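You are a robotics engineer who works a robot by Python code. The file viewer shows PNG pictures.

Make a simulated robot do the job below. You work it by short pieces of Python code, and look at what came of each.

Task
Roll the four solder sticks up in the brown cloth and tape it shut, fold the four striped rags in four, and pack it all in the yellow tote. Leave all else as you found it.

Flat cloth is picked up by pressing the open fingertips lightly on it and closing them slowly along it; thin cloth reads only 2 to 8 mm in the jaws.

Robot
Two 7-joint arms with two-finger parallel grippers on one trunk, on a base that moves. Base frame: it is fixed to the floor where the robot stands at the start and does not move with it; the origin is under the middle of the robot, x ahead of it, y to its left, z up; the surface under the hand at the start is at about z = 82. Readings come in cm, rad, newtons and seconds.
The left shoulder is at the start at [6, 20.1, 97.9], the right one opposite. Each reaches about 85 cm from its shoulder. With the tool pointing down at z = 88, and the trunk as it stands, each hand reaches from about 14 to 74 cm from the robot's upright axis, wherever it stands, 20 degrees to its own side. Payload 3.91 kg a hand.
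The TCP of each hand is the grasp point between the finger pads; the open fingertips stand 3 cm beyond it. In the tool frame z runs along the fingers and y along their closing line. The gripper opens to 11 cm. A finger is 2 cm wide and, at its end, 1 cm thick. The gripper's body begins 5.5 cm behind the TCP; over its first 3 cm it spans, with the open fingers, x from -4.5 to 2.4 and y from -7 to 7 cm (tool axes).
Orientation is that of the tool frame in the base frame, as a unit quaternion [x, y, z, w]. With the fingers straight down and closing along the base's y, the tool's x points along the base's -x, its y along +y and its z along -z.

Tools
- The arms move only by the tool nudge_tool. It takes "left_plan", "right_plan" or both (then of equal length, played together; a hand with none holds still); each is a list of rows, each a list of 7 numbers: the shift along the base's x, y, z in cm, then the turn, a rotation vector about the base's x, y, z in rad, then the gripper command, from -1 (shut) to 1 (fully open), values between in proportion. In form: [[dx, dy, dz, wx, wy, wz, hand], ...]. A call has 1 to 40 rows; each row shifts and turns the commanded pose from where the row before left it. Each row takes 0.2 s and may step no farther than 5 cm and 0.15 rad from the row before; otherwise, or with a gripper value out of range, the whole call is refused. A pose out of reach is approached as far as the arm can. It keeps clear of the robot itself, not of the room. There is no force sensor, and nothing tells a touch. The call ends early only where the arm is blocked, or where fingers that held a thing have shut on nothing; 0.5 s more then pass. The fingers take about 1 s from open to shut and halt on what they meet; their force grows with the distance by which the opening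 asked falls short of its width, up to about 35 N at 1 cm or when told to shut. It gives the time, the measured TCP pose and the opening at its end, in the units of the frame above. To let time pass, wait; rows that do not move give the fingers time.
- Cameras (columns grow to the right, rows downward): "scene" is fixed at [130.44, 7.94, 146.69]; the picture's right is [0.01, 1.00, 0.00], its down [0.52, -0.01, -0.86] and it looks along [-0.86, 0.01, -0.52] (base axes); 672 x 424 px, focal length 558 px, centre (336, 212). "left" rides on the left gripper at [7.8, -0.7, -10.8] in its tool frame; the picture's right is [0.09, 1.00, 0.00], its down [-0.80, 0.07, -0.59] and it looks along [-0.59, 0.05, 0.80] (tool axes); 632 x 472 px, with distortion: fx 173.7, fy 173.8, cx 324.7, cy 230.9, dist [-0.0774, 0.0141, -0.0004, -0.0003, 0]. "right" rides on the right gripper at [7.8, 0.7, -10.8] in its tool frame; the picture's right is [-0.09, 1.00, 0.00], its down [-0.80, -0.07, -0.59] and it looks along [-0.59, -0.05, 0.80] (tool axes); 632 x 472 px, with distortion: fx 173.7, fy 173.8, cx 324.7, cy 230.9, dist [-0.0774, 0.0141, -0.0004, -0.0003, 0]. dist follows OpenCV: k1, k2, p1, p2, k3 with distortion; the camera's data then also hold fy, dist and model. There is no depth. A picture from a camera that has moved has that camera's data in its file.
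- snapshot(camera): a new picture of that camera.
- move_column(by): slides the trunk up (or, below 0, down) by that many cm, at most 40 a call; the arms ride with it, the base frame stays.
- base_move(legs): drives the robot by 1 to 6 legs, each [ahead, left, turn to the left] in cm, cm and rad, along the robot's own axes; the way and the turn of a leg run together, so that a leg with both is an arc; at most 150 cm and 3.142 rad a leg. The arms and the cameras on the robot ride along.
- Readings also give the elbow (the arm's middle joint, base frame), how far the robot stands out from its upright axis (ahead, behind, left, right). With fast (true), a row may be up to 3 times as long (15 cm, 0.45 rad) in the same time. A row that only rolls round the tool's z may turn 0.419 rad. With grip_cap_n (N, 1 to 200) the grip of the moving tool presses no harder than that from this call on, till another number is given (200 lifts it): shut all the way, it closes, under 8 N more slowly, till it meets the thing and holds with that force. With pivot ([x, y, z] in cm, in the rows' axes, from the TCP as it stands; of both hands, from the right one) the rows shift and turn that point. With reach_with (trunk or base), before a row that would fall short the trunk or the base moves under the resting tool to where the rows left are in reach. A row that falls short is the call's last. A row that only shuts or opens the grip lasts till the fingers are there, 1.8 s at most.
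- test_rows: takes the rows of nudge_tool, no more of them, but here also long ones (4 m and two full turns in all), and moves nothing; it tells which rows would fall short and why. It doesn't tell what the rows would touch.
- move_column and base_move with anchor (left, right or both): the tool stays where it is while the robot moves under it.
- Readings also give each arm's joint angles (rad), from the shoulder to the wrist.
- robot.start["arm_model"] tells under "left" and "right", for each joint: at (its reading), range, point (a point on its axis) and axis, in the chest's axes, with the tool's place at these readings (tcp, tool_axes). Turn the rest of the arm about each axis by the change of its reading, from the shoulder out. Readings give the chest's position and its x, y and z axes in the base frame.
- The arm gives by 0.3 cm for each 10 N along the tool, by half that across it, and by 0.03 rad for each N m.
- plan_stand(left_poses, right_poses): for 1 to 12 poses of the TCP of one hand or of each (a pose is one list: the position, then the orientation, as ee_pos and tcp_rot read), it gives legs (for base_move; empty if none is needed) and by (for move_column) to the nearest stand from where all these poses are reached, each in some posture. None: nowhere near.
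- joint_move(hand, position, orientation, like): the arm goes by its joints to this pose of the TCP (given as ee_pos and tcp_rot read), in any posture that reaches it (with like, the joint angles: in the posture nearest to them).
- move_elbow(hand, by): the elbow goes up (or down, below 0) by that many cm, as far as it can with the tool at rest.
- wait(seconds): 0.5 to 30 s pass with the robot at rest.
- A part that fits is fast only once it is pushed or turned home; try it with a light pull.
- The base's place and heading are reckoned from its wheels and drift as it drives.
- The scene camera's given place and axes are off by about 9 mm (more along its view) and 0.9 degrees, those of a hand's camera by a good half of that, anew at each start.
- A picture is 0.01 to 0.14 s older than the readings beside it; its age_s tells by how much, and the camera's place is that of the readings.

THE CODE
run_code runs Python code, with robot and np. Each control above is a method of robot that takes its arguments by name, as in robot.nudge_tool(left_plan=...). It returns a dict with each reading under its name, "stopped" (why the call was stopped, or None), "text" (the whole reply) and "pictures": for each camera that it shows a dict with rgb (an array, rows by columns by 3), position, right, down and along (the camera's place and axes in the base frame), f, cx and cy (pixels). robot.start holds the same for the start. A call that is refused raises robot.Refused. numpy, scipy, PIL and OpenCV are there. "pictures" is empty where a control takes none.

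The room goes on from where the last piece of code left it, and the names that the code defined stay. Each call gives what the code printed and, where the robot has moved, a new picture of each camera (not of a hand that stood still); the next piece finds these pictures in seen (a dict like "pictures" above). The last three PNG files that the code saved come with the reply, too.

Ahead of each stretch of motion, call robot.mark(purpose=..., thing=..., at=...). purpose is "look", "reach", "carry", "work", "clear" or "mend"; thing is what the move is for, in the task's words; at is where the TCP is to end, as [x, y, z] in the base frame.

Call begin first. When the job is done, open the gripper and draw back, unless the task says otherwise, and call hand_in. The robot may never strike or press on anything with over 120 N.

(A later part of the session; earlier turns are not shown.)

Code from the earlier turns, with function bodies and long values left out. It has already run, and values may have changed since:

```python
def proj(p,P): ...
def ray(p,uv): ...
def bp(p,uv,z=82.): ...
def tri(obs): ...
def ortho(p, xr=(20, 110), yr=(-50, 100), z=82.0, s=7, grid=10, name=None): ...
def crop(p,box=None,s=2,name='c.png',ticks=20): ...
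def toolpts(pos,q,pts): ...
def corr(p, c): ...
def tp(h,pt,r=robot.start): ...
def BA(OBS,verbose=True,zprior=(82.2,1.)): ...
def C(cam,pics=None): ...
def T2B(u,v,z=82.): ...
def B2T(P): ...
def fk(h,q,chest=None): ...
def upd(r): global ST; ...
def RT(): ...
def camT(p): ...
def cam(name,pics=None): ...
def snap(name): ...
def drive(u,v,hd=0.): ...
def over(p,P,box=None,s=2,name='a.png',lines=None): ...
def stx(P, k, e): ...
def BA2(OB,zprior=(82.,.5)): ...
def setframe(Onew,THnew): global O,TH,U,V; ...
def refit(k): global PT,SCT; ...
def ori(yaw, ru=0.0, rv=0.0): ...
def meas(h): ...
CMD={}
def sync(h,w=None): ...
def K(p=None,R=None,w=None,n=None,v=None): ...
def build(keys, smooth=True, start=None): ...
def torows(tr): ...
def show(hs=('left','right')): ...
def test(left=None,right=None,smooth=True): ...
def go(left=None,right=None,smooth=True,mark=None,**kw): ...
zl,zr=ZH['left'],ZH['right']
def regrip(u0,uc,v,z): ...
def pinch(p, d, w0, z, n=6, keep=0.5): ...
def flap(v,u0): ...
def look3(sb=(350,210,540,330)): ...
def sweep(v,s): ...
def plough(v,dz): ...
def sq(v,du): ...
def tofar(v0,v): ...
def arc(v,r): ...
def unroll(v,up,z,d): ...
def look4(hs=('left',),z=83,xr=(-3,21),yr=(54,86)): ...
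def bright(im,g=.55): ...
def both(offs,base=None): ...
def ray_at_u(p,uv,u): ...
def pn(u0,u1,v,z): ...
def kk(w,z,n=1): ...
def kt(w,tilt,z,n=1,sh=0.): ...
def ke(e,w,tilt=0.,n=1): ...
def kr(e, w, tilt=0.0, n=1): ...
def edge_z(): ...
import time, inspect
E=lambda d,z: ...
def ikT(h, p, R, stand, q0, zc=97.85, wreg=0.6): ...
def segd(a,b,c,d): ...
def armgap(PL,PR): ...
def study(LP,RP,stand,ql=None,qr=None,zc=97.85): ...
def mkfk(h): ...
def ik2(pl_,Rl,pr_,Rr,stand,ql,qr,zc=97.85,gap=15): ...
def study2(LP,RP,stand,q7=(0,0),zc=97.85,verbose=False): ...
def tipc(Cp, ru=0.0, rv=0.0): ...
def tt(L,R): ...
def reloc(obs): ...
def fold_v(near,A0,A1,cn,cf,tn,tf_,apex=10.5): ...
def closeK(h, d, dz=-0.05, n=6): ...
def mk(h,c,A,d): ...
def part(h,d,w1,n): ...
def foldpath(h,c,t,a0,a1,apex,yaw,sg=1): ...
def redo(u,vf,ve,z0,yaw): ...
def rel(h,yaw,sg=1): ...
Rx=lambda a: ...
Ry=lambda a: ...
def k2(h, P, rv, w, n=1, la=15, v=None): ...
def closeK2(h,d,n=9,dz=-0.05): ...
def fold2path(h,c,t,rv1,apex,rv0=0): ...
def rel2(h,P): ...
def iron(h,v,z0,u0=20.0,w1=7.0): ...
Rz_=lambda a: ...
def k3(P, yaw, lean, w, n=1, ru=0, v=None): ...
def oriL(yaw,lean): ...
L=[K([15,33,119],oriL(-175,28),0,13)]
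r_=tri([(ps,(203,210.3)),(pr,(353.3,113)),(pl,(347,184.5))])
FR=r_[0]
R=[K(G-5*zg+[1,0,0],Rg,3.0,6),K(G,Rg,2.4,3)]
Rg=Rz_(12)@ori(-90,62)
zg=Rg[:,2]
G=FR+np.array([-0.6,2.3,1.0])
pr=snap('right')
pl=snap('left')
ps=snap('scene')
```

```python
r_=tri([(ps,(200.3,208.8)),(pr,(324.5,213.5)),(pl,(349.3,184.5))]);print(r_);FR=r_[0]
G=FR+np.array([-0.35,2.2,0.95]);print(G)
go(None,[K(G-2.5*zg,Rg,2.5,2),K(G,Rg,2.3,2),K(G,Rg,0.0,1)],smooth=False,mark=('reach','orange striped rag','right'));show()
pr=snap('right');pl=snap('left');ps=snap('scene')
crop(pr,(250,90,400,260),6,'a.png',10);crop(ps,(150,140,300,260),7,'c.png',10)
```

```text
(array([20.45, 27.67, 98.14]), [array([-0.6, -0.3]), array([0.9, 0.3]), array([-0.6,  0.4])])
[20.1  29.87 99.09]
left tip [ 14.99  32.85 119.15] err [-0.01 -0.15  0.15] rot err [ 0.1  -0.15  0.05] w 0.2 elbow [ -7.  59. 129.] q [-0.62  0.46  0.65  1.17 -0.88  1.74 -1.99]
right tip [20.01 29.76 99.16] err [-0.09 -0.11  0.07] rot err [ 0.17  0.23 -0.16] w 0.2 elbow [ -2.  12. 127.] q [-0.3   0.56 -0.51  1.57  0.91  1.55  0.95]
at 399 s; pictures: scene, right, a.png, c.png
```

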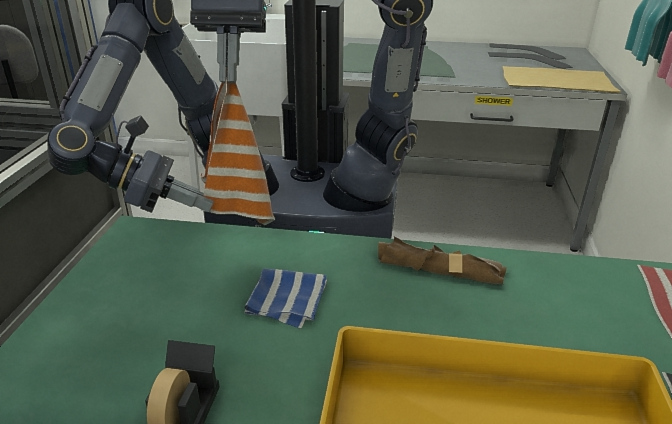

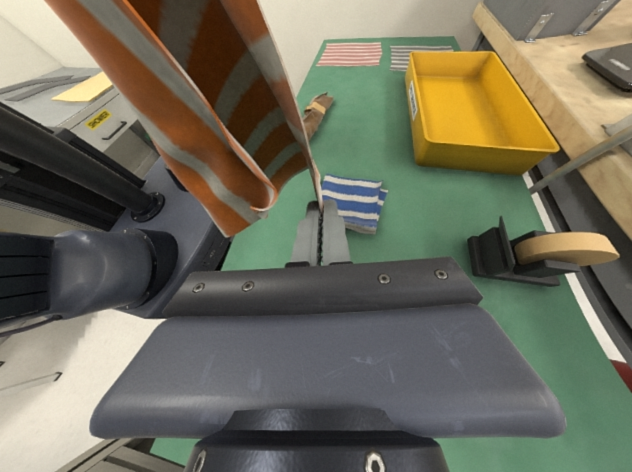

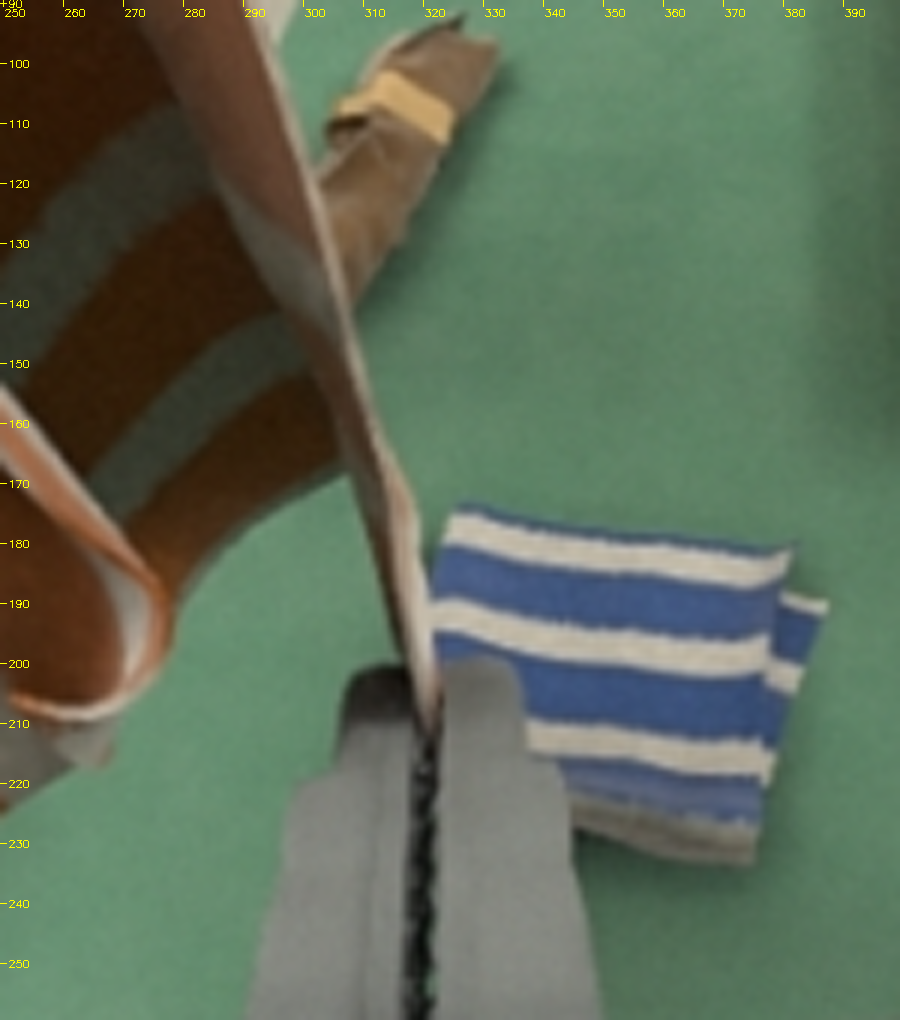

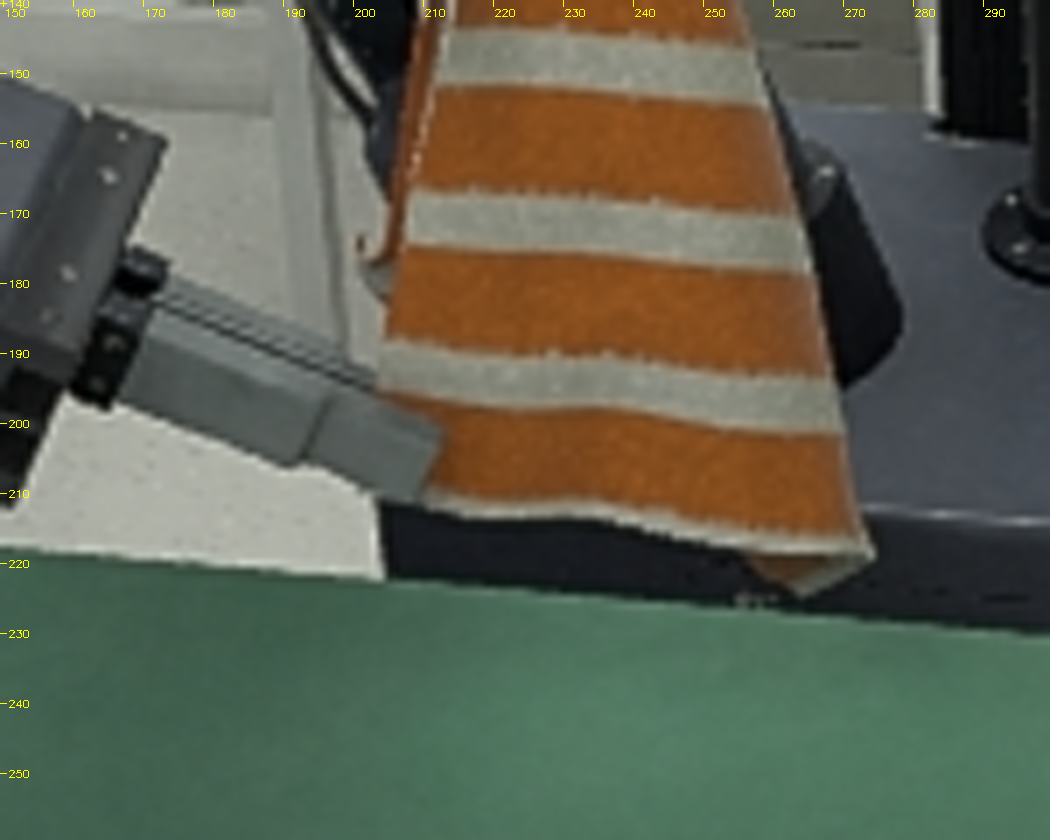

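```python
uL,uR=11.6,32.4
def OL(ru,l=20): return Rx(ru)@oriL(-180,l)
def OR_(ru,l=-6): return Rx(ru)@oriL(0,l)
seq=[(33.5,110,0),(27,102,5),(20.5,95.3,0),(26,90,-22),(32,85,-38)]
LP=[([uL,v,z-1.3],OL(ru)) for v,z,ru in seq];RP=[([uR,v,z-2.2],OR_(ru)) for v,z,ru in seq]
print(study2(LP,RP,(-25.6,37.1,0),(-2.0,0.3),verbose=True))
L=[K([12.5,33,115.5],OL(0,24),0,6)]+[K(p,R_,0) for p,R_ in LP]
R=[K([28.5,30.5,102.5],Rz_(45)@ori(-90,30),0,6)]+[K(p,R_,0) for p,R_ in RP]
tr=build({'left':L,'right':R},True);print([round(float(np.linalg.norm(a[0]-b[0])),1) for a,b in zip(tr['left'],tr['right'])])
test(L,R)
```

```text
L [-0.72  0.34  0.32  1.54 -0.59  1.42 -2.04] [-11.  61. 130.] R [-0.25  0.94  0.87  0.61 -1.03  1.89  0.61] [  7.  17. 119.] e 0.0 gap 14.4
L [-0.83  0.59  0.28  1.54 -0.69  1.34 -1.86] [ -7.  54. 129.] R [ 0.12  0.85  0.95  1.05 -0.92  1.6   0.65] [  5.   6. 118.] e 0.0 gap 15.4
L [-0.88  0.77  0.26  1.52 -0.73  1.14 -1.71] [ -5.  49. 127.] R [ 0.28  0.84  0.9   1.23 -0.99  1.48  0.61] [  4.   3. 117.] e 0.0 gap 15.1
L [-0.69  0.55  0.17  2.02 -0.83  0.44 -1.57] [ -6.  56. 129.] R [-0.04  1.03  0.7   1.18 -1.24  1.61  0.83] [  9.  12. 115.] e 0.0 gap 18.4
L [-0.59  0.55 -0.13  2.31 -0.76 -0.24 -1.81] [ -5.  58. 128.] R [-0.29  1.3   0.55  0.95 -1.36  1.77  0.89] [ 11.  23. 110.] e 0.0 gap 19.0
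(np.float64(0.049641404116829414), np.float64(14.361066470978765), np.float64(2.632025761000591), np.float64(61.02974422451668))
[20.8, 20.6, 20.3, 20.1, 20.1, 20.3, 20.6, 20.8, 20.6, 20.4, 20.3, 20.3, 20.4, 20.5, 20.7, 20.8, 20.8, 20.8, 20.8, 20.8, 20.8, 20.8, 20.8, 20.8, 20.8, 20.8, 20.8, 20.8, 20.8]
28 rows: every row is in reach
at 400 s; pictures: scene
```

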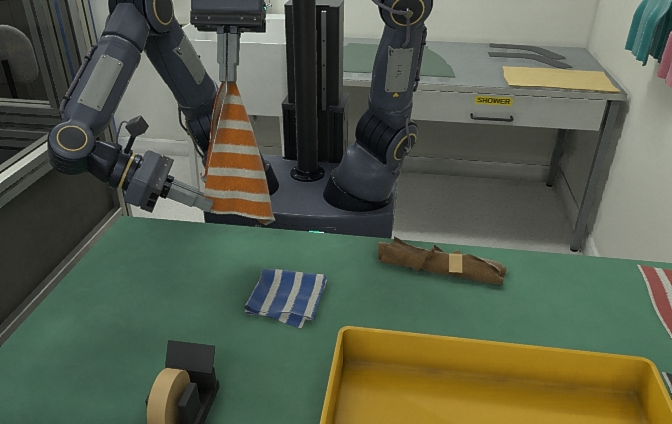

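```python
L=[K([13.8,33,119],OL(0,27),0,4),K([12.5,33,116],OL(0,24),0,4),K([uL,33.5,109.7],OL(0,22),0,6)]
R=[K([25.5,30,102.7],Rz_(30)@ori(-90,45),0,4),K([30.5,31.5,107],Rz_(58)@ori(-90,18),0,4),K([uR,33.5,108.8],OR_(0,-8),0,6)]
tr=build({'left':L,'right':R},True);print([round(float(np.linalg.norm(a[0]-b[0])),1) for a,b in zip(tr['left'],tr['right'])])
if test(L,R):
    go(L,R,mark=('work','orange striped rag'));show()
    time.sleep(1.0)
    pr=snap('right');pl=snap('left');ps=snap('scene')
    crop(pr,(200,0,440,240),4,'a.png',20);crop(pl,(200,0,440,240),4,'b.png',20);crop(ps,(120,80,330,330),4,'c.png',10)
```

```text
[20.8, 20.5, 20.3, 20.2, 20.3, 20.2, 20.1, 20.0, 20.0, 20.1, 20.2, 20.1, 20.1, 20.2, 20.4, 20.6, 20.8]
16 rows: right hand would fall short: row 8, 9, 10 (row 8: joint 6 at its end (1 is at the shoulder); short by 0.6 cm and 0.052 rad; another posture of the arm reaches the last pose; with reach_with the robot looks for a place from which the rows are in reach)
at 400 s; pictures: scene
```

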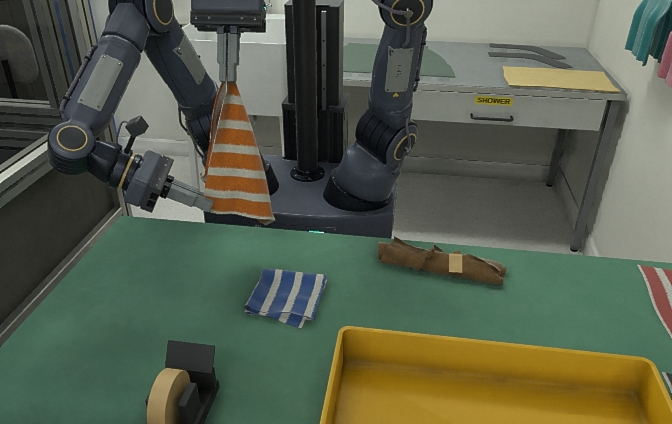

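```python
R=[K([25.5,30,102.7],Rx(42)@ori(-60),0,4),K([30.5,31.5,107],Rx(20)@Ry(-6)@ori(-30),0,4),K([uR,33.5,108.8],OR_(0,-8),0,6)]
tr=build({'left':L,'right':R},True);print([round(float(np.linalg.norm(a[0]-b[0])),1) for a,b in zip(tr['left'],tr['right'])])
if test(L,R):
    go(L,R,mark=('work','orange striped rag'));show()
    time.sleep(1.0)
    pr=snap('right');pl=snap('left');ps=snap('scene')
    crop(pr,(200,0,440,240),4,'a.png',20);crop(pl,(200,0,440,240),4,'b.png',20);crop(ps,(120,80,330,330),4,'c.png',10)
```

```text
[20.8, 20.6, 20.4, 20.2, 20.2, 20.3, 20.2, 20.1, 20.0, 20.0, 20.0, 20.2, 20.1, 20.1, 20.2, 20.4, 20.6, 20.8]
17 rows: left hand would fall short: row 14 (row 14: the arm would meet the other arm; short by 0.7 cm and 0.0 rad; another posture of the arm reaches the last pose; with reach_with the robot looks for a place from which the rows are in reach)
at 400 s; pictures: scene
```

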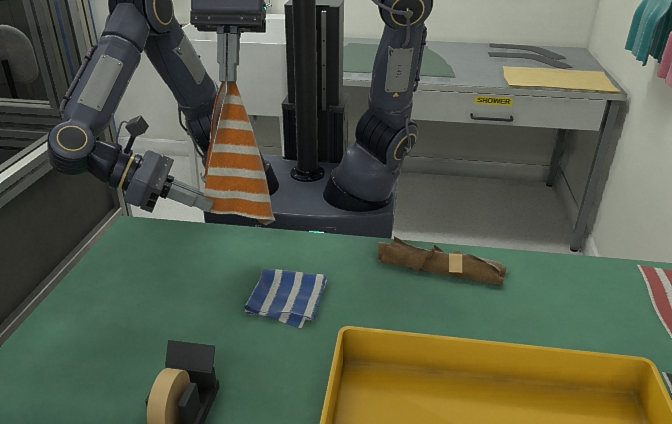

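```python
for rl,rr,ll,lr in ((-8,12,24,-5),(-10,18,25,-6),(0,18,26,-4),(-12,10,26,-4)):
    L=[K([13.8,33,119],OL(0,27),0,4),K([12.5,33,116],OL(rl/2,26),0,4),K([uL,33.5,109.7],OL(rl,ll),0,6)]
    R=[K([25.5,30,102.7],Rx(44)@ori(-60),0,4),K([30.5,31.5,107],Rx(27)@Ry(-4)@ori(-30),0,4),K([uR,33.5,108.8],OR_(rr,lr),0,6)]
    L2=[K([uL,27,100.7],OL(rl+5,ll),0),K([uL,20.5,94],OL(rl+3,ll-2),0),K([uL,26,88.7],OL(-24,18),0),K([uL,32,83.4],OL(-38,14),0)]
    R2=[K([uR,27,99.8],OR_(rr,lr),0),K([uR,20.5,93.1],OR_(rr-8,lr),0),K([uR,26,87.8],OR_(-20,lr),0),K([uR,31,83.4],OR_(-38,lr-4),0)]
    print(rl,rr,ll,lr);test(L+L2,R+R2)
```

```text
-8 12 24 -5
30 rows: left hand would fall short: row 21, 22, 23 (row 21: the arm would meet the other arm; short by 2.3 cm and 0.017 rad; another posture of the arm reaches the last pose; with reach_with the robot looks for a place from which the rows are in reach)
-10 18 25 -6
31 rows: every row is in reach
0 18 26 -4
31 rows: left hand would fall short: row 20, 21, 22, 23 (row 20: the arm would meet the other arm; short by 1.7 cm and 0.017 rad; another posture of the arm reaches the last pose; with reach_with the robot looks for a place from which the rows are in reach)
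-12 10 26 -4
29 rows: left hand would fall short: row 22, 23 (row 22: the arm would meet the other arm; short by 3.1 cm and 0.017 rad; another posture of the arm reaches the last pose; with reach_with the robot looks for a place from which the rows are in reach)
at 400 s; pictures: scene
```

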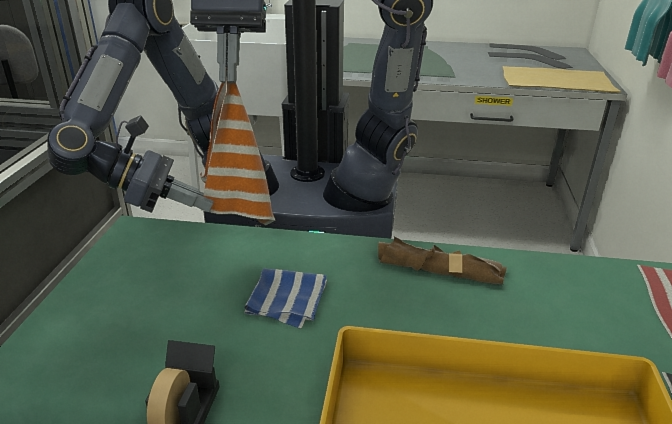

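```python
rl,rr,ll,lr=-13,20,25,-6
L=[K([13.8,33,119],OL(0,27),0,4),K([12.5,33,116],OL(rl/2,26),0,4),K([uL,33.5,109.7],OL(rl,ll),0,6)]
R=[K([25.5,30,102.7],Rx(44)@ori(-60),0,4),K([30.5,31.5,107],Rx(28)@Ry(-4)@ori(-30),0,4),K([uR,33.5,108.8],OR_(rr,lr),0,6)]
if test(L,R):
    go(L,R,mark=('work','orange striped rag'));show()
    time.sleep(1.0)
    pr=snap('right');pl=snap('left');ps=snap('scene')
    crop(pr,(200,0,440,240),4,'a.png',20);crop(pl,(200,0,440,240),4,'b.png',20);crop(ps,(120,80,330,330),4,'c.png',10)
```

```text
16 rows: every row is in reach
left tip [ 11.72  33.42 109.77] err [ 0.12 -0.08  0.07] rot err [ 0.1  -0.22 -0.06] w 0.2 elbow [-13.  66. 130.] q [-0.35  0.22  0.69  1.69 -0.62  1.21 -1.93]
right tip [ 32.17  33.51 108.85] err [-0.23  0.01  0.05] rot err [0.09 0.3  0.01] w 0.2 elbow [ -1.  20. 126.] q [-0.57  0.73 -0.47  0.8   0.29  1.57  0.24]
at 404 s; pictures: scene, right, left, a.png, b.png, c.png
```

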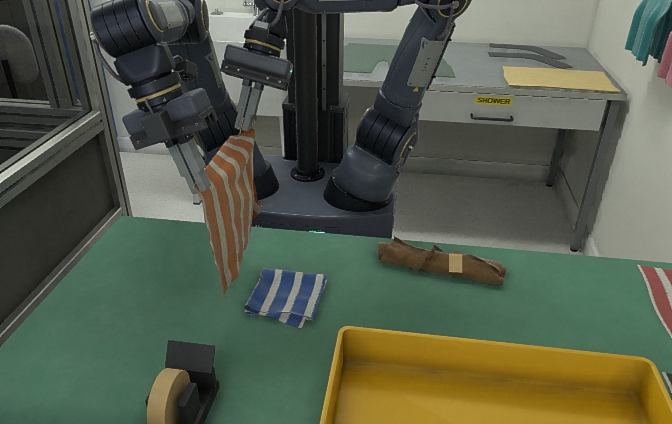

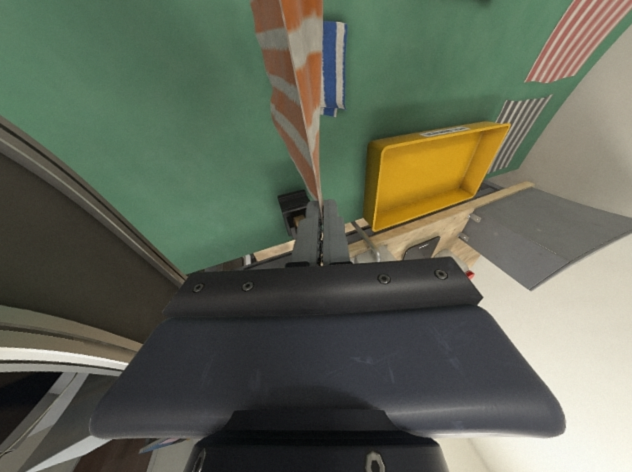

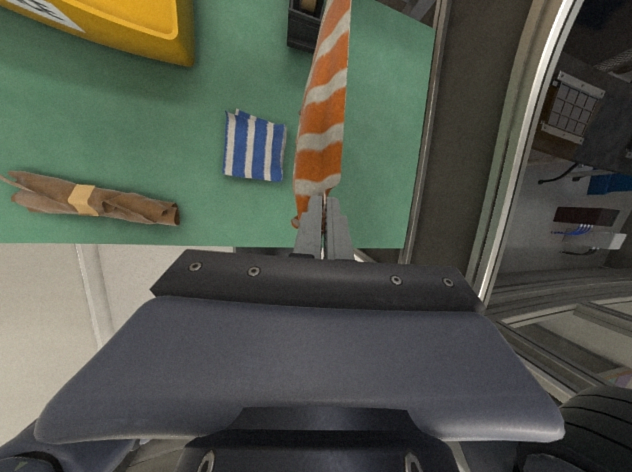

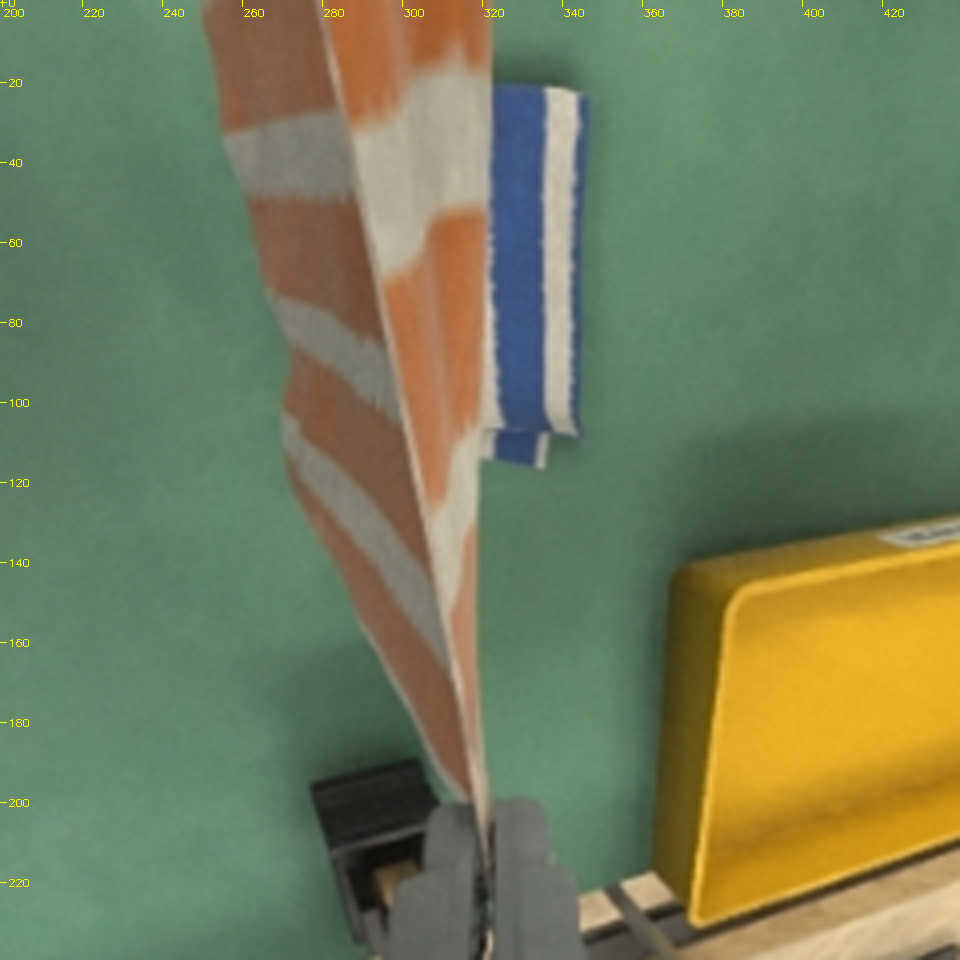

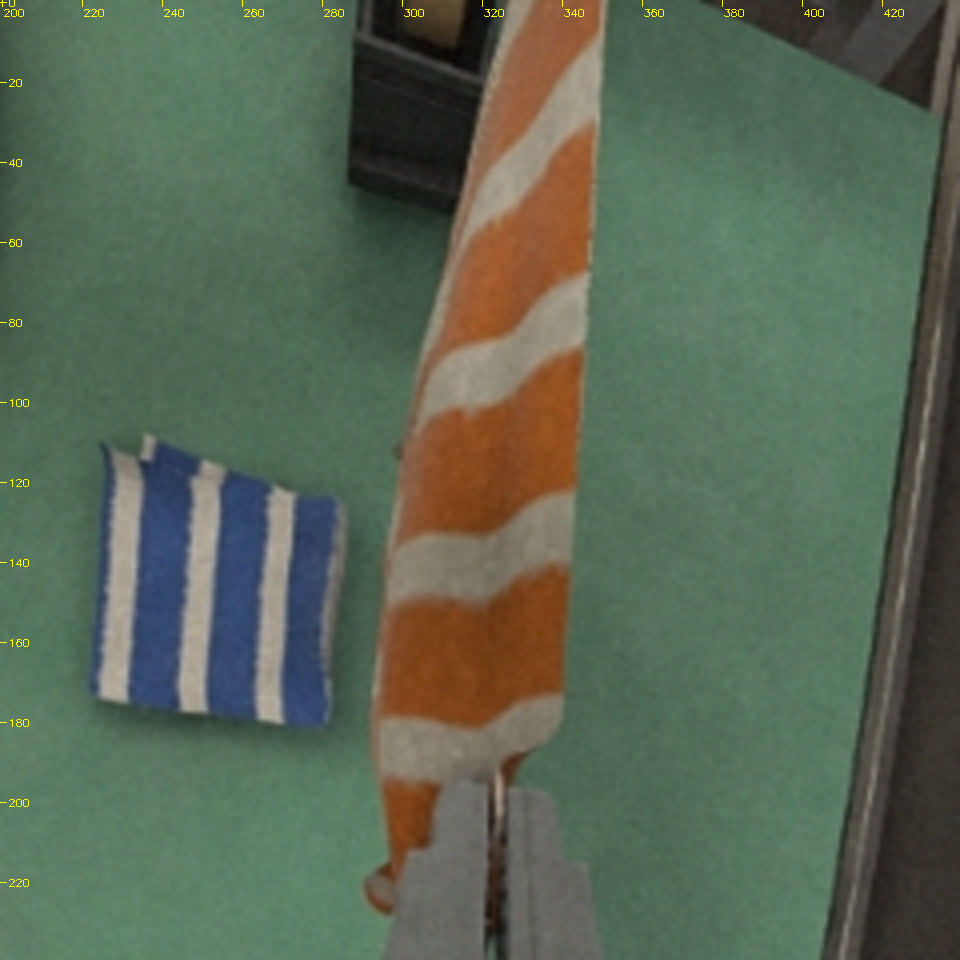

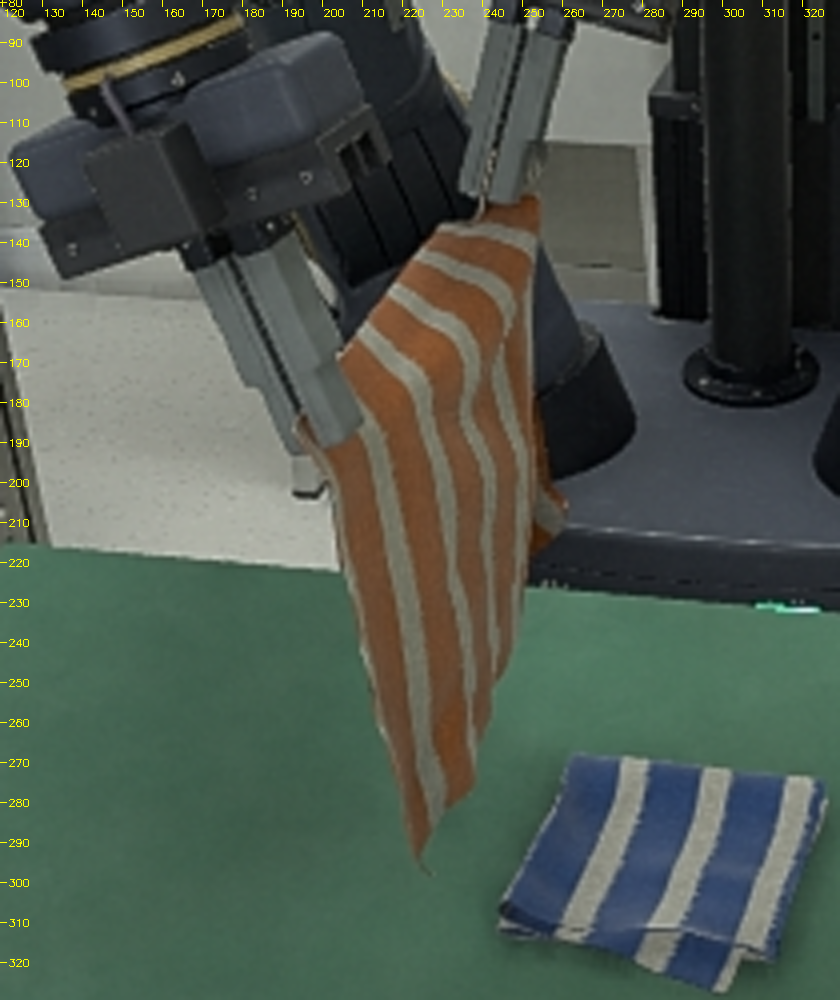

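```python
print('NLbend',tri([(ps,(260.5,206)),(pl,(290.5,221))]))
print('NR',tri([(ps,(227.5,298)),(pl,(298,112))]),proj(pr,tri([(ps,(227.5,298)),(pl,(298,112))])[0]))
print('top',tri([(ps,(229,136)),(pl,(340,177))]))
crop(ps,(215,110,285,310),5,'c.png',10); crop(pl,(270,160,360,250),10,'b.png',10)
```

```text
NLbend (array([ 7.86, 34.69, 92.  ]), [array([ 0.2, -0. ]), array([ 0.2, -0. ])])
NR (array([29.23, 34.18, 86.42]), [array([-0.7, -0.1]), array([-0.6,  0.1])]) [280.42 129.43]
top (array([ 14.53,  31.99, 109.39]), [array([-0.3, -0.1]), array([-0.7,  0.1])])
at 404 s; pictures: c.png, b.png
```

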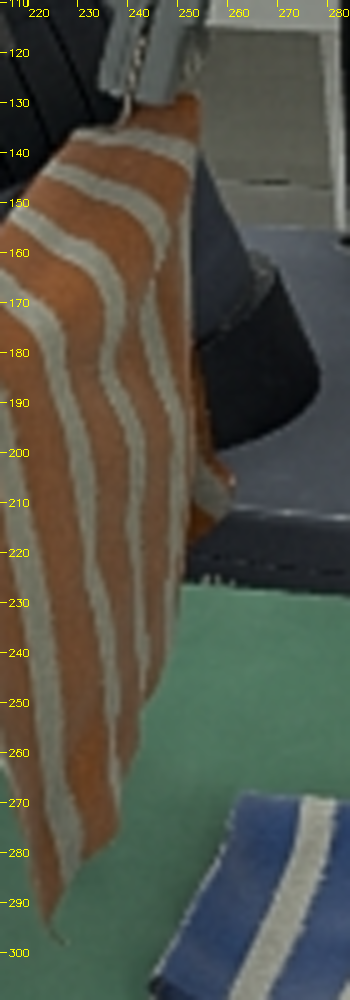

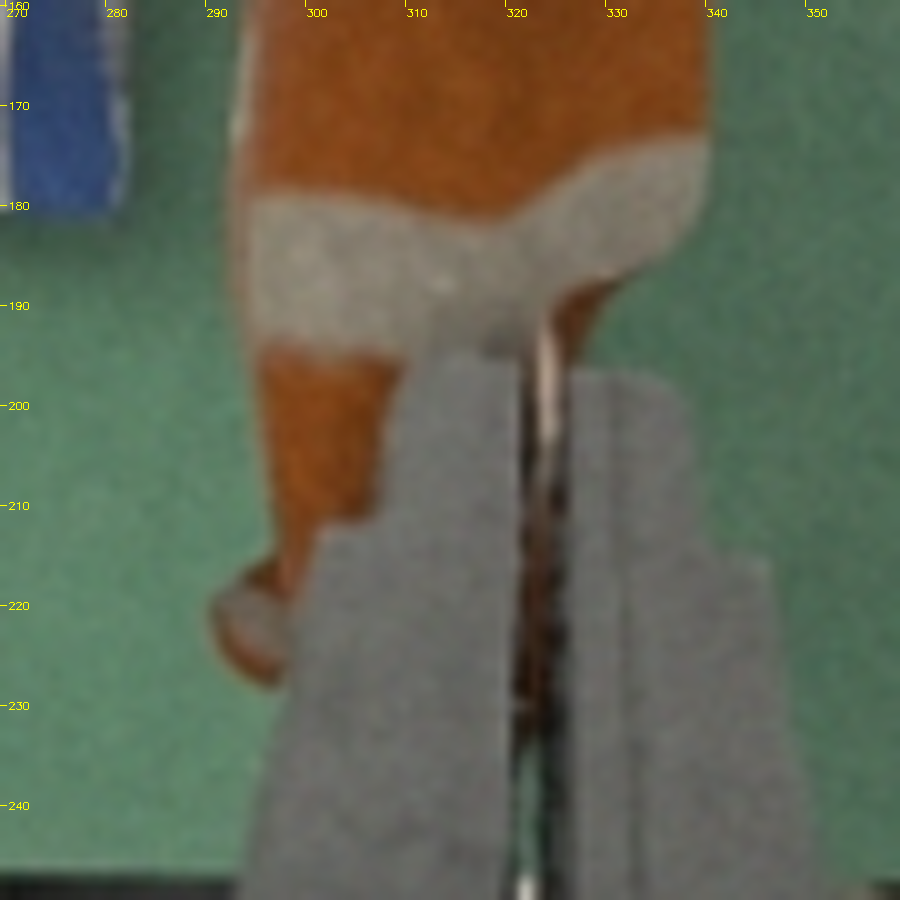

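```python
L=[K([12.3,35.3,103.6],OL(-13,26),0,5),K([12.3,28,96.6],OL(-9,26),0,5),K([12.3,20.8,90.2],OL(-9,25),0,5)]
R=[K([uR,35.3,106.4],OR_(20,-6),0,5),K([uR,28,99.4],OR_(20,-6),0,5),K([uR,20.8,93.0],OR_(14,-6),0,5)]
L2=[K([12.3,25,87.5],OL(-26,22),0),K([12.3,29,83.4],OL(-38,18),0)]
R2=[K([uR,26,88.3],OR_(-18,-6),0),K([uR,31.3,83.4],OR_(-38,-10),0)]
if test(L+L2,R+R2):
    go(L,R,mark=('work','orange striped rag'));show()
    pr=snap('right');pl=snap('left');ps=snap('scene')
    ortho(pr,(2,40),(14,42),82.1,26,2,'a.png');ortho(pl,(2,40),(14,42),82.1,26,2,'b.png');crop(ps,(100,190,300,350),6,'c.png',10)
```

```text
23 rows: every row is in reach
left tip [12.33 20.66 90.27] err [ 0.03 -0.14  0.07] rot err [-0.19 -0.24 -0.28] w 0.2 elbow [ -1.  52. 125.] q [-0.65  0.78  0.52  1.76 -1.11  0.97 -1.36]
right tip [32.22 20.76 92.96] err [-0.18 -0.04 -0.04] rot err [0.37 0.49 0.02] w 0.2 elbow [  0.  15. 125.] q [-0.38  0.68 -0.49  1.26  0.22  1.17 -0.08]
at 408 s; pictures: scene, right, left, a.png, b.png, c.png
```

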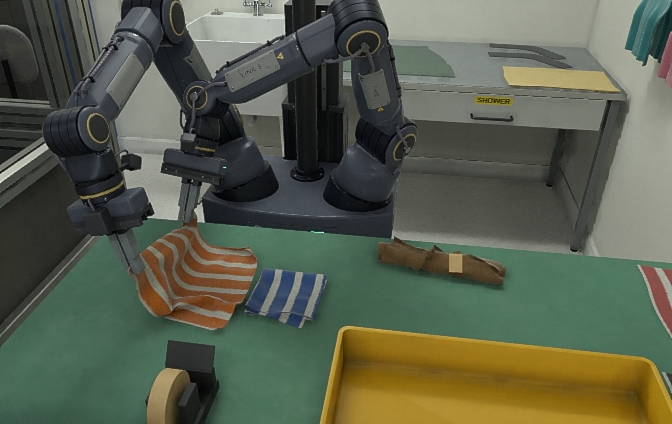

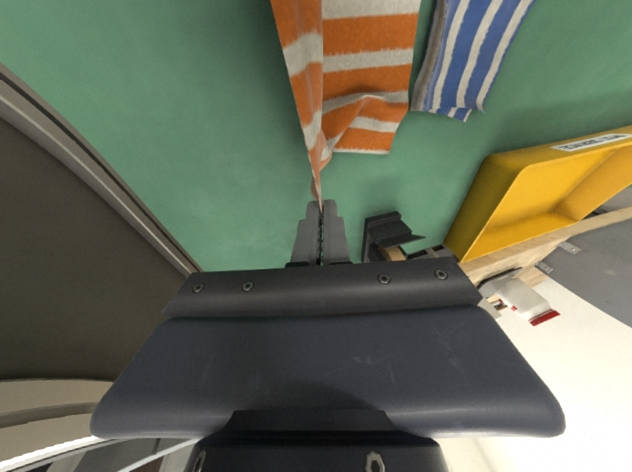

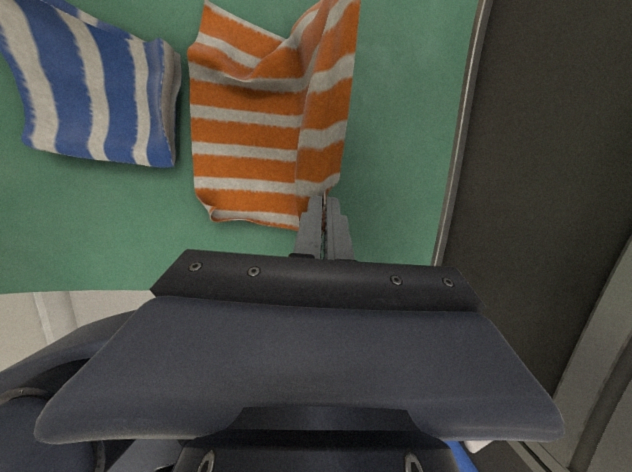

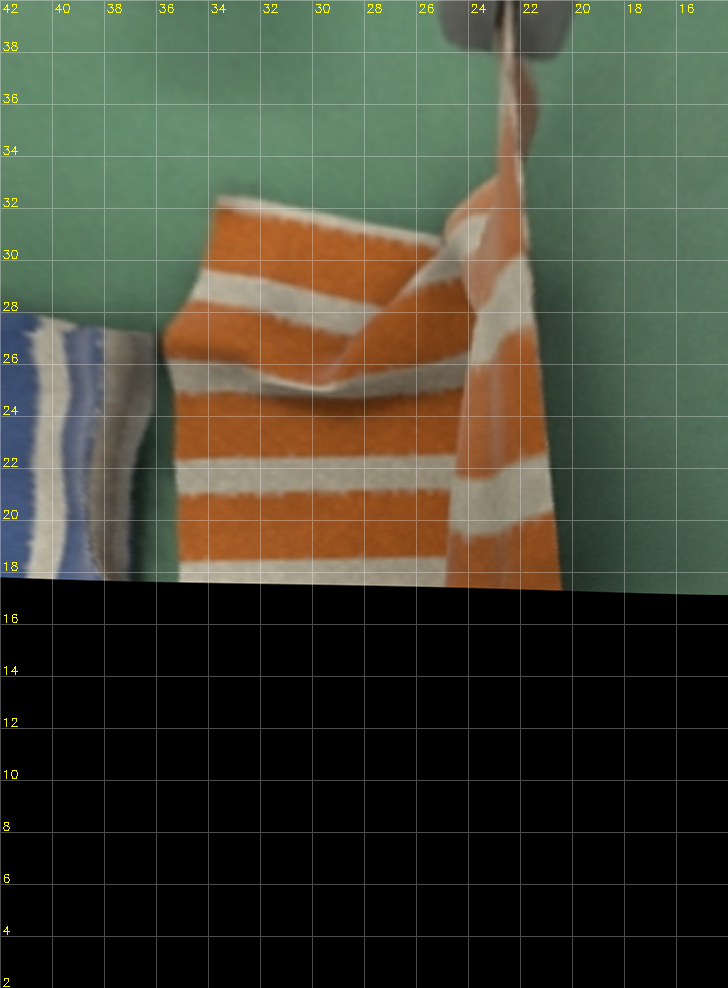

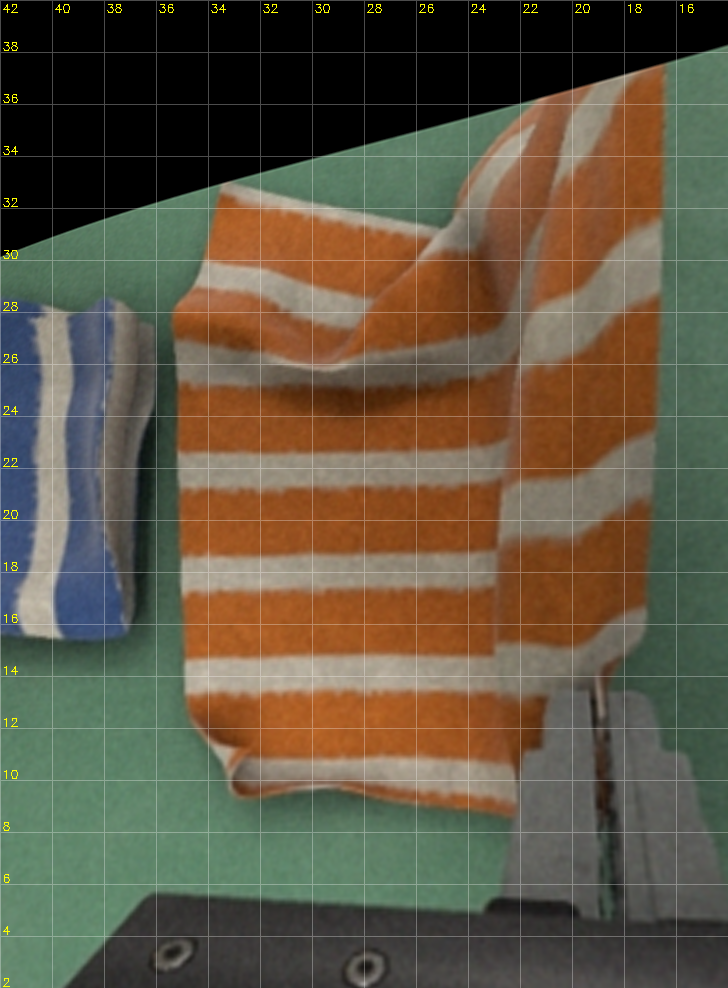

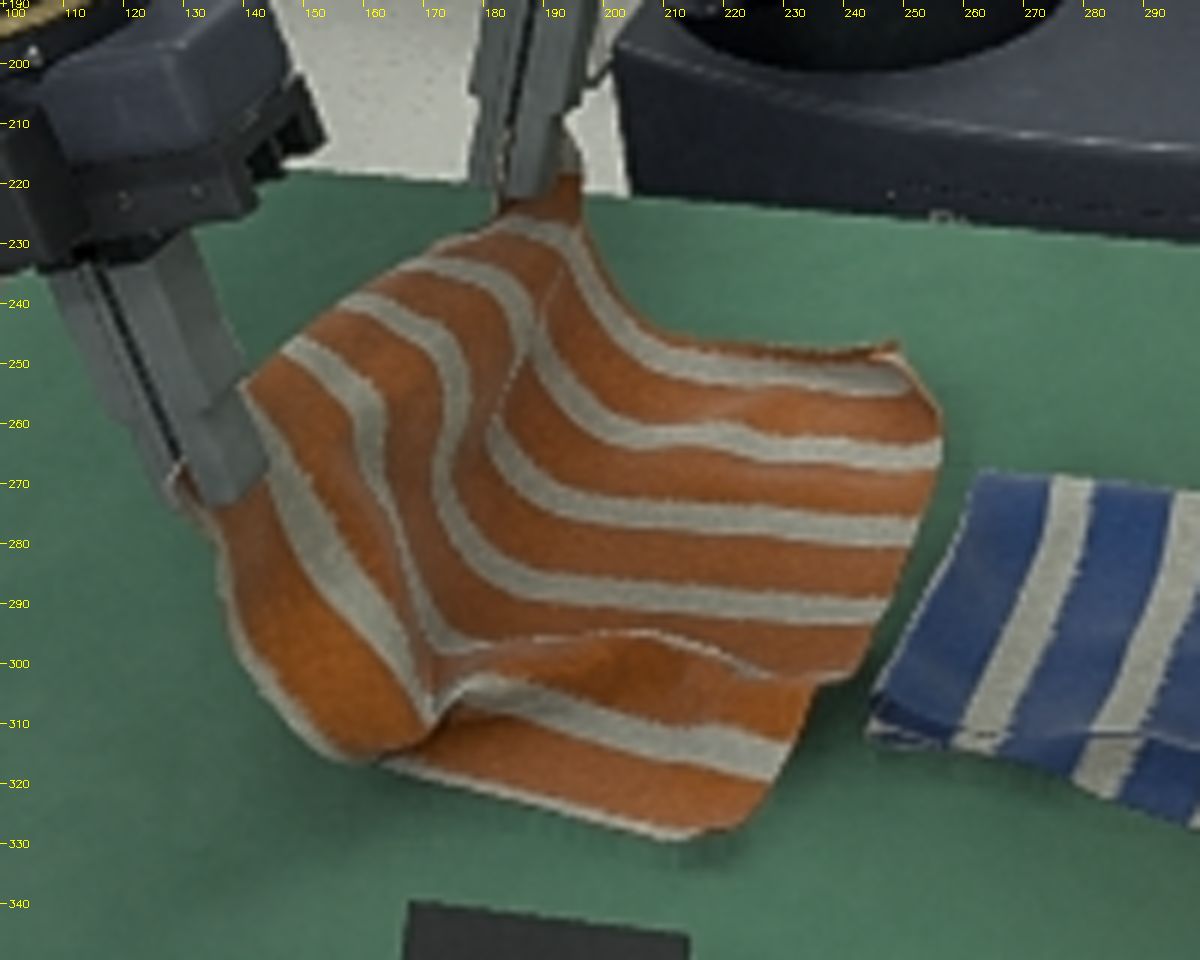

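```python
def lowz(R_,w=0.2,r=0.35):
    # height of the fingertip centre over the lowest point of the tips
    return abs(R_[2,0])*1.0+abs(R_[2,1])*(w/2+1-r)+r*(np.hypot(R_[2,1],R_[2,2])-abs(R_[2,2]))
RL,RR=OL(-30,20),OR_(-25,-6)
print(lowz(RL),lowz(RR))
L=[K([12.3,24,89],OL(-20,23),0,3),K([12.0,27.5,85.3],OL(-27,21),0,3),K([11.9,28.3,zl+0.12+lowz(RL)+0.25],RL,0,3)]
R=[K([32,24.5,90],OR_(-3,-6),0,3),K([30.8,28.3,85.8],OR_(-19,-6),0,3),K([30.3,29.3,zr+0.12+lowz(RR)+0.25],RR,0,3)]
if test(L,R):
    go(L,R,mark=('work','orange striped rag'));show()
    pr=snap('right');pl=snap('left');ps=snap('scene')
    crop(pr,(200,40,440,260),4,'a.png',20);crop(pl,(200,40,440,260),4,'b.png',20);crop(ps,(100,190,300,350),6,'c.png',10)
```

```text
0.7206632256971712 0.4446545136923183
9 rows: every row is in reach
left tip [11.82 28.23 83.21] err [-0.08 -0.07  0.1 ] rot err [ 0.11 -0.01 -0.06] w 0.2 elbow [ -0.  60. 126.] q [-0.36  0.64  0.36  2.2  -1.8   0.29 -0.74]
right tip [30.18 29.26 82.77] err [-0.12 -0.04 -0.  ] rot err [ 0.17  0.02 -0.28] w 0.2 elbow [  1.  34. 119.] q [-0.85  1.14 -0.74  1.26 -0.12  1.11  0.42]
at 411 s; pictures: scene, right, left, a.png, b.png, c.png
```

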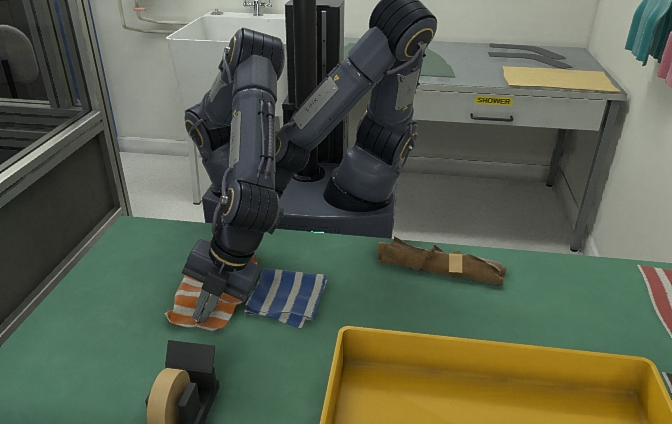

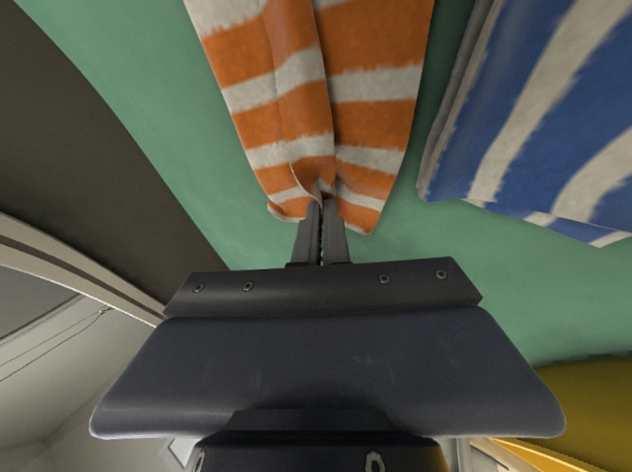

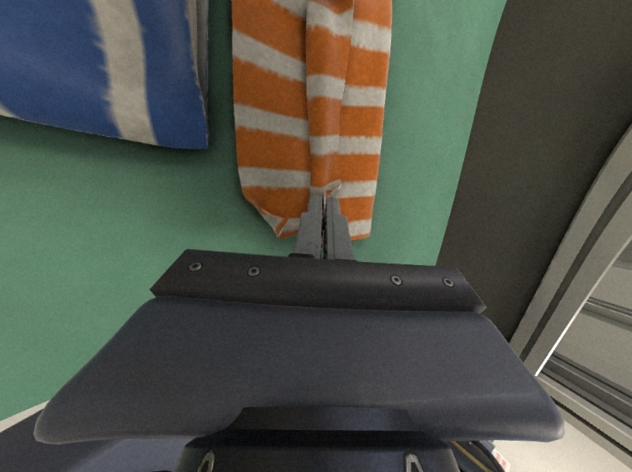

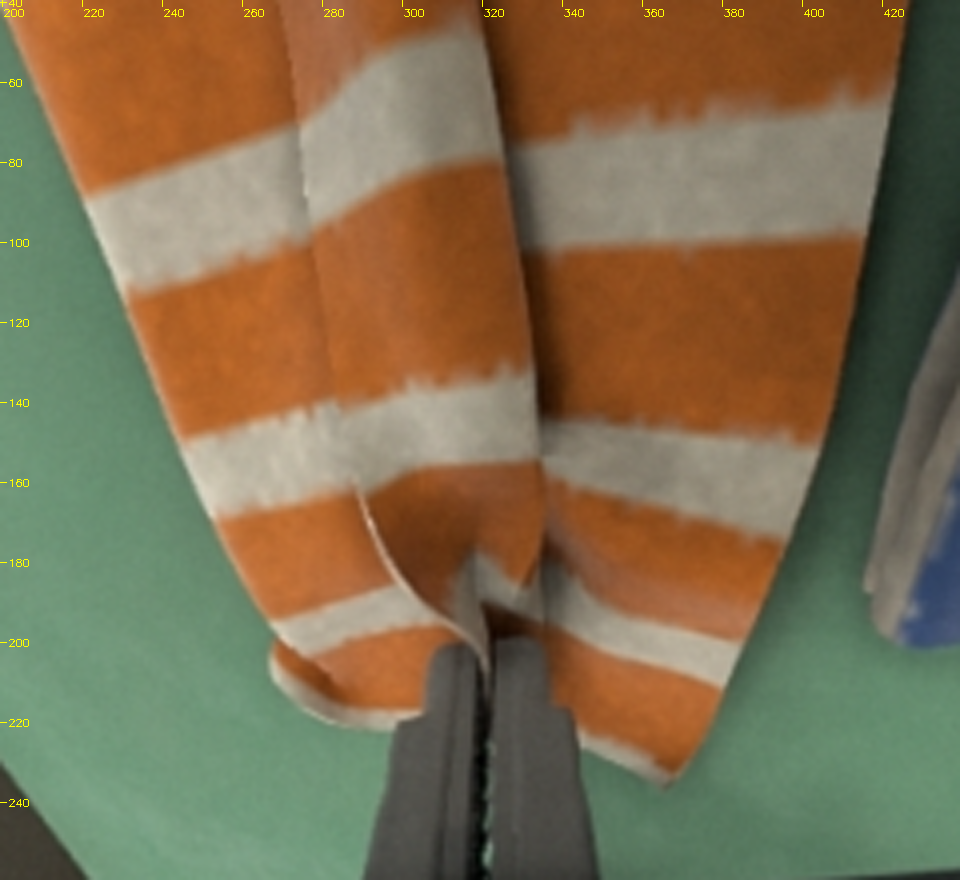

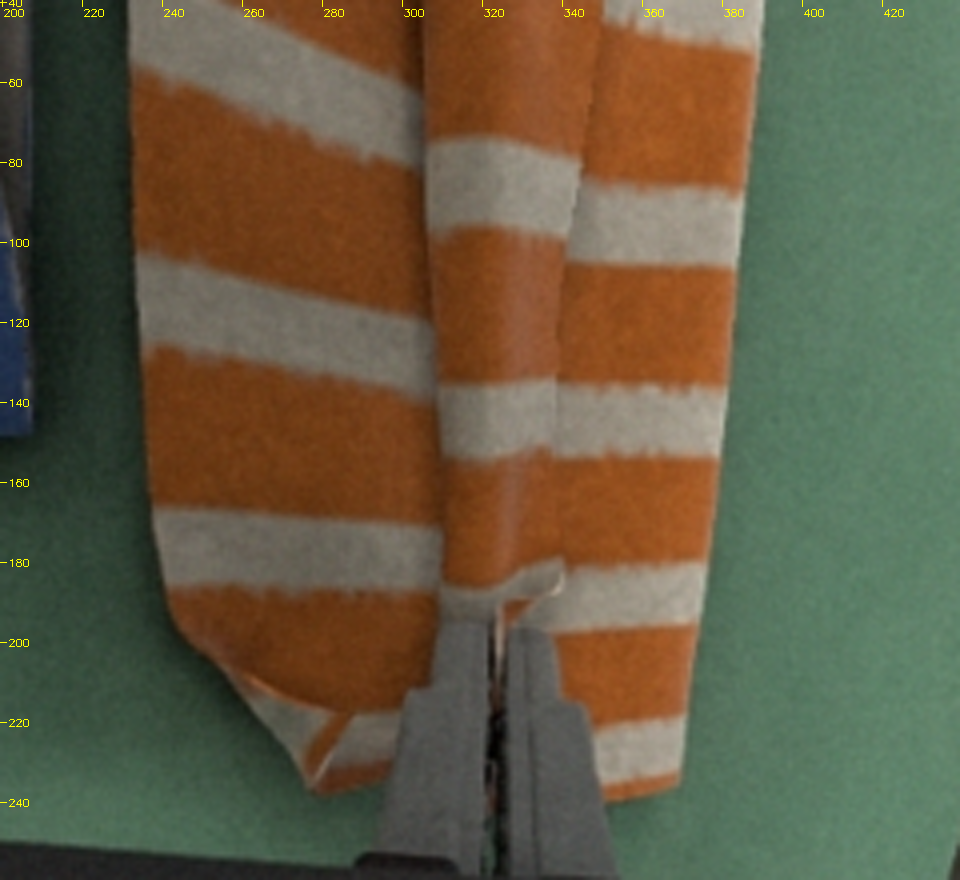

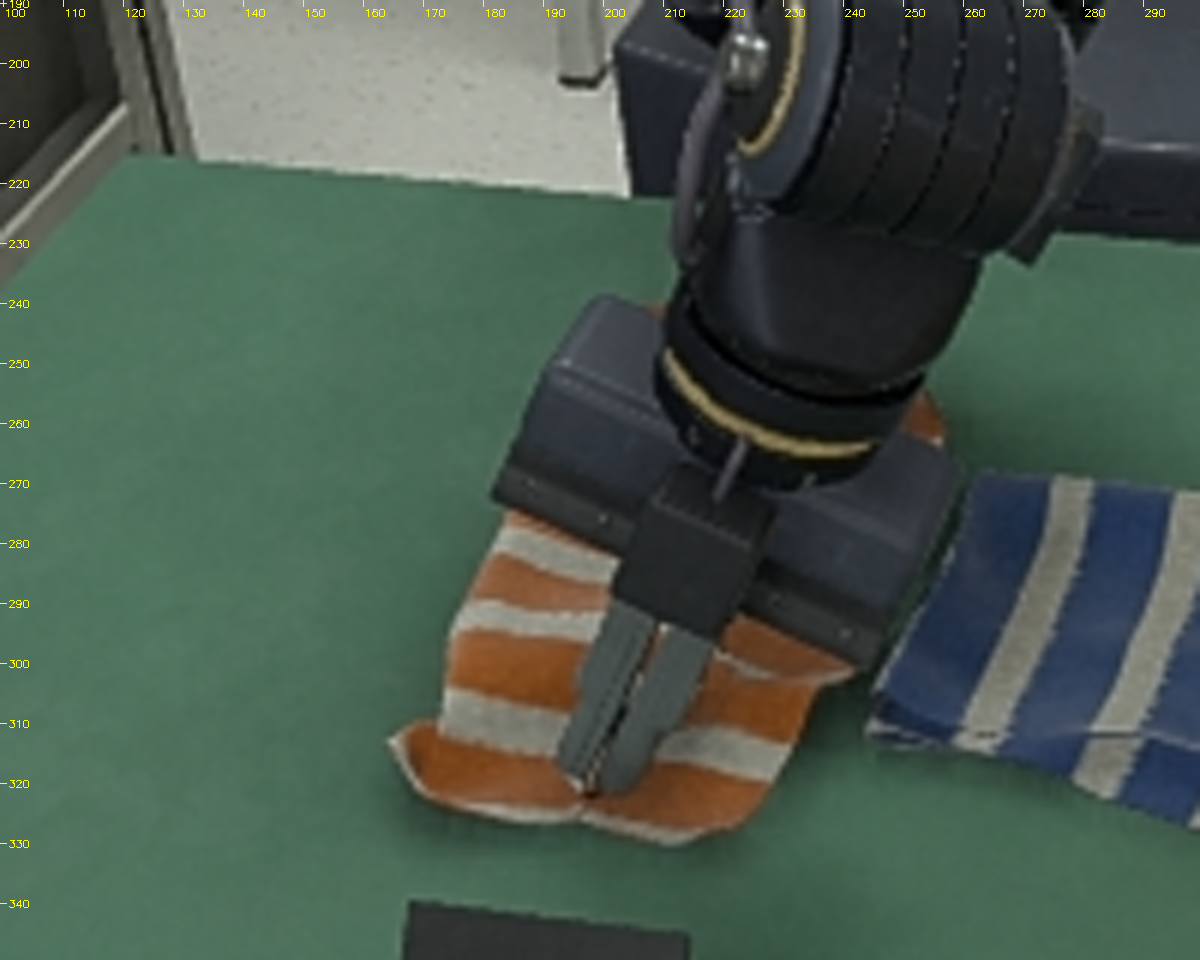

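```python
zL=zl+0.12+lowz(RL);zR=zr+0.12+lowz(RR)
go([K([11.9,28.3,zL-0.2],RL,0,2)],[K([30.4,29.3,zR-0.12],RR,0,2)],smooth=False,mark=('work','orange striped rag'));show()
pr=snap('right');pl=snap('left')
ortho(pr,(2,40),(14,42),82.3,26,2,'a.png');ortho(pl,(2,40),(14,42),82.3,26,2,'b.png')
```

```text
left tip [11.82 28.24 83.03] err [-0.08 -0.06  0.37] rot err [ 0.02 -0.29 -0.13] w 0.2 elbow [ -0.  60. 126.] q [-0.35  0.65  0.37  2.21 -1.85  0.3  -0.7 ]
right tip [30.25 29.27 82.67] err [-0.15 -0.03  0.27] rot err [ 0.05  0.12 -0.31] w 0.2 elbow [  1.  34. 119.] q [-0.84  1.15 -0.73  1.25 -0.11  1.11  0.42]
at 411 s; pictures: scene, a.png, b.png
```

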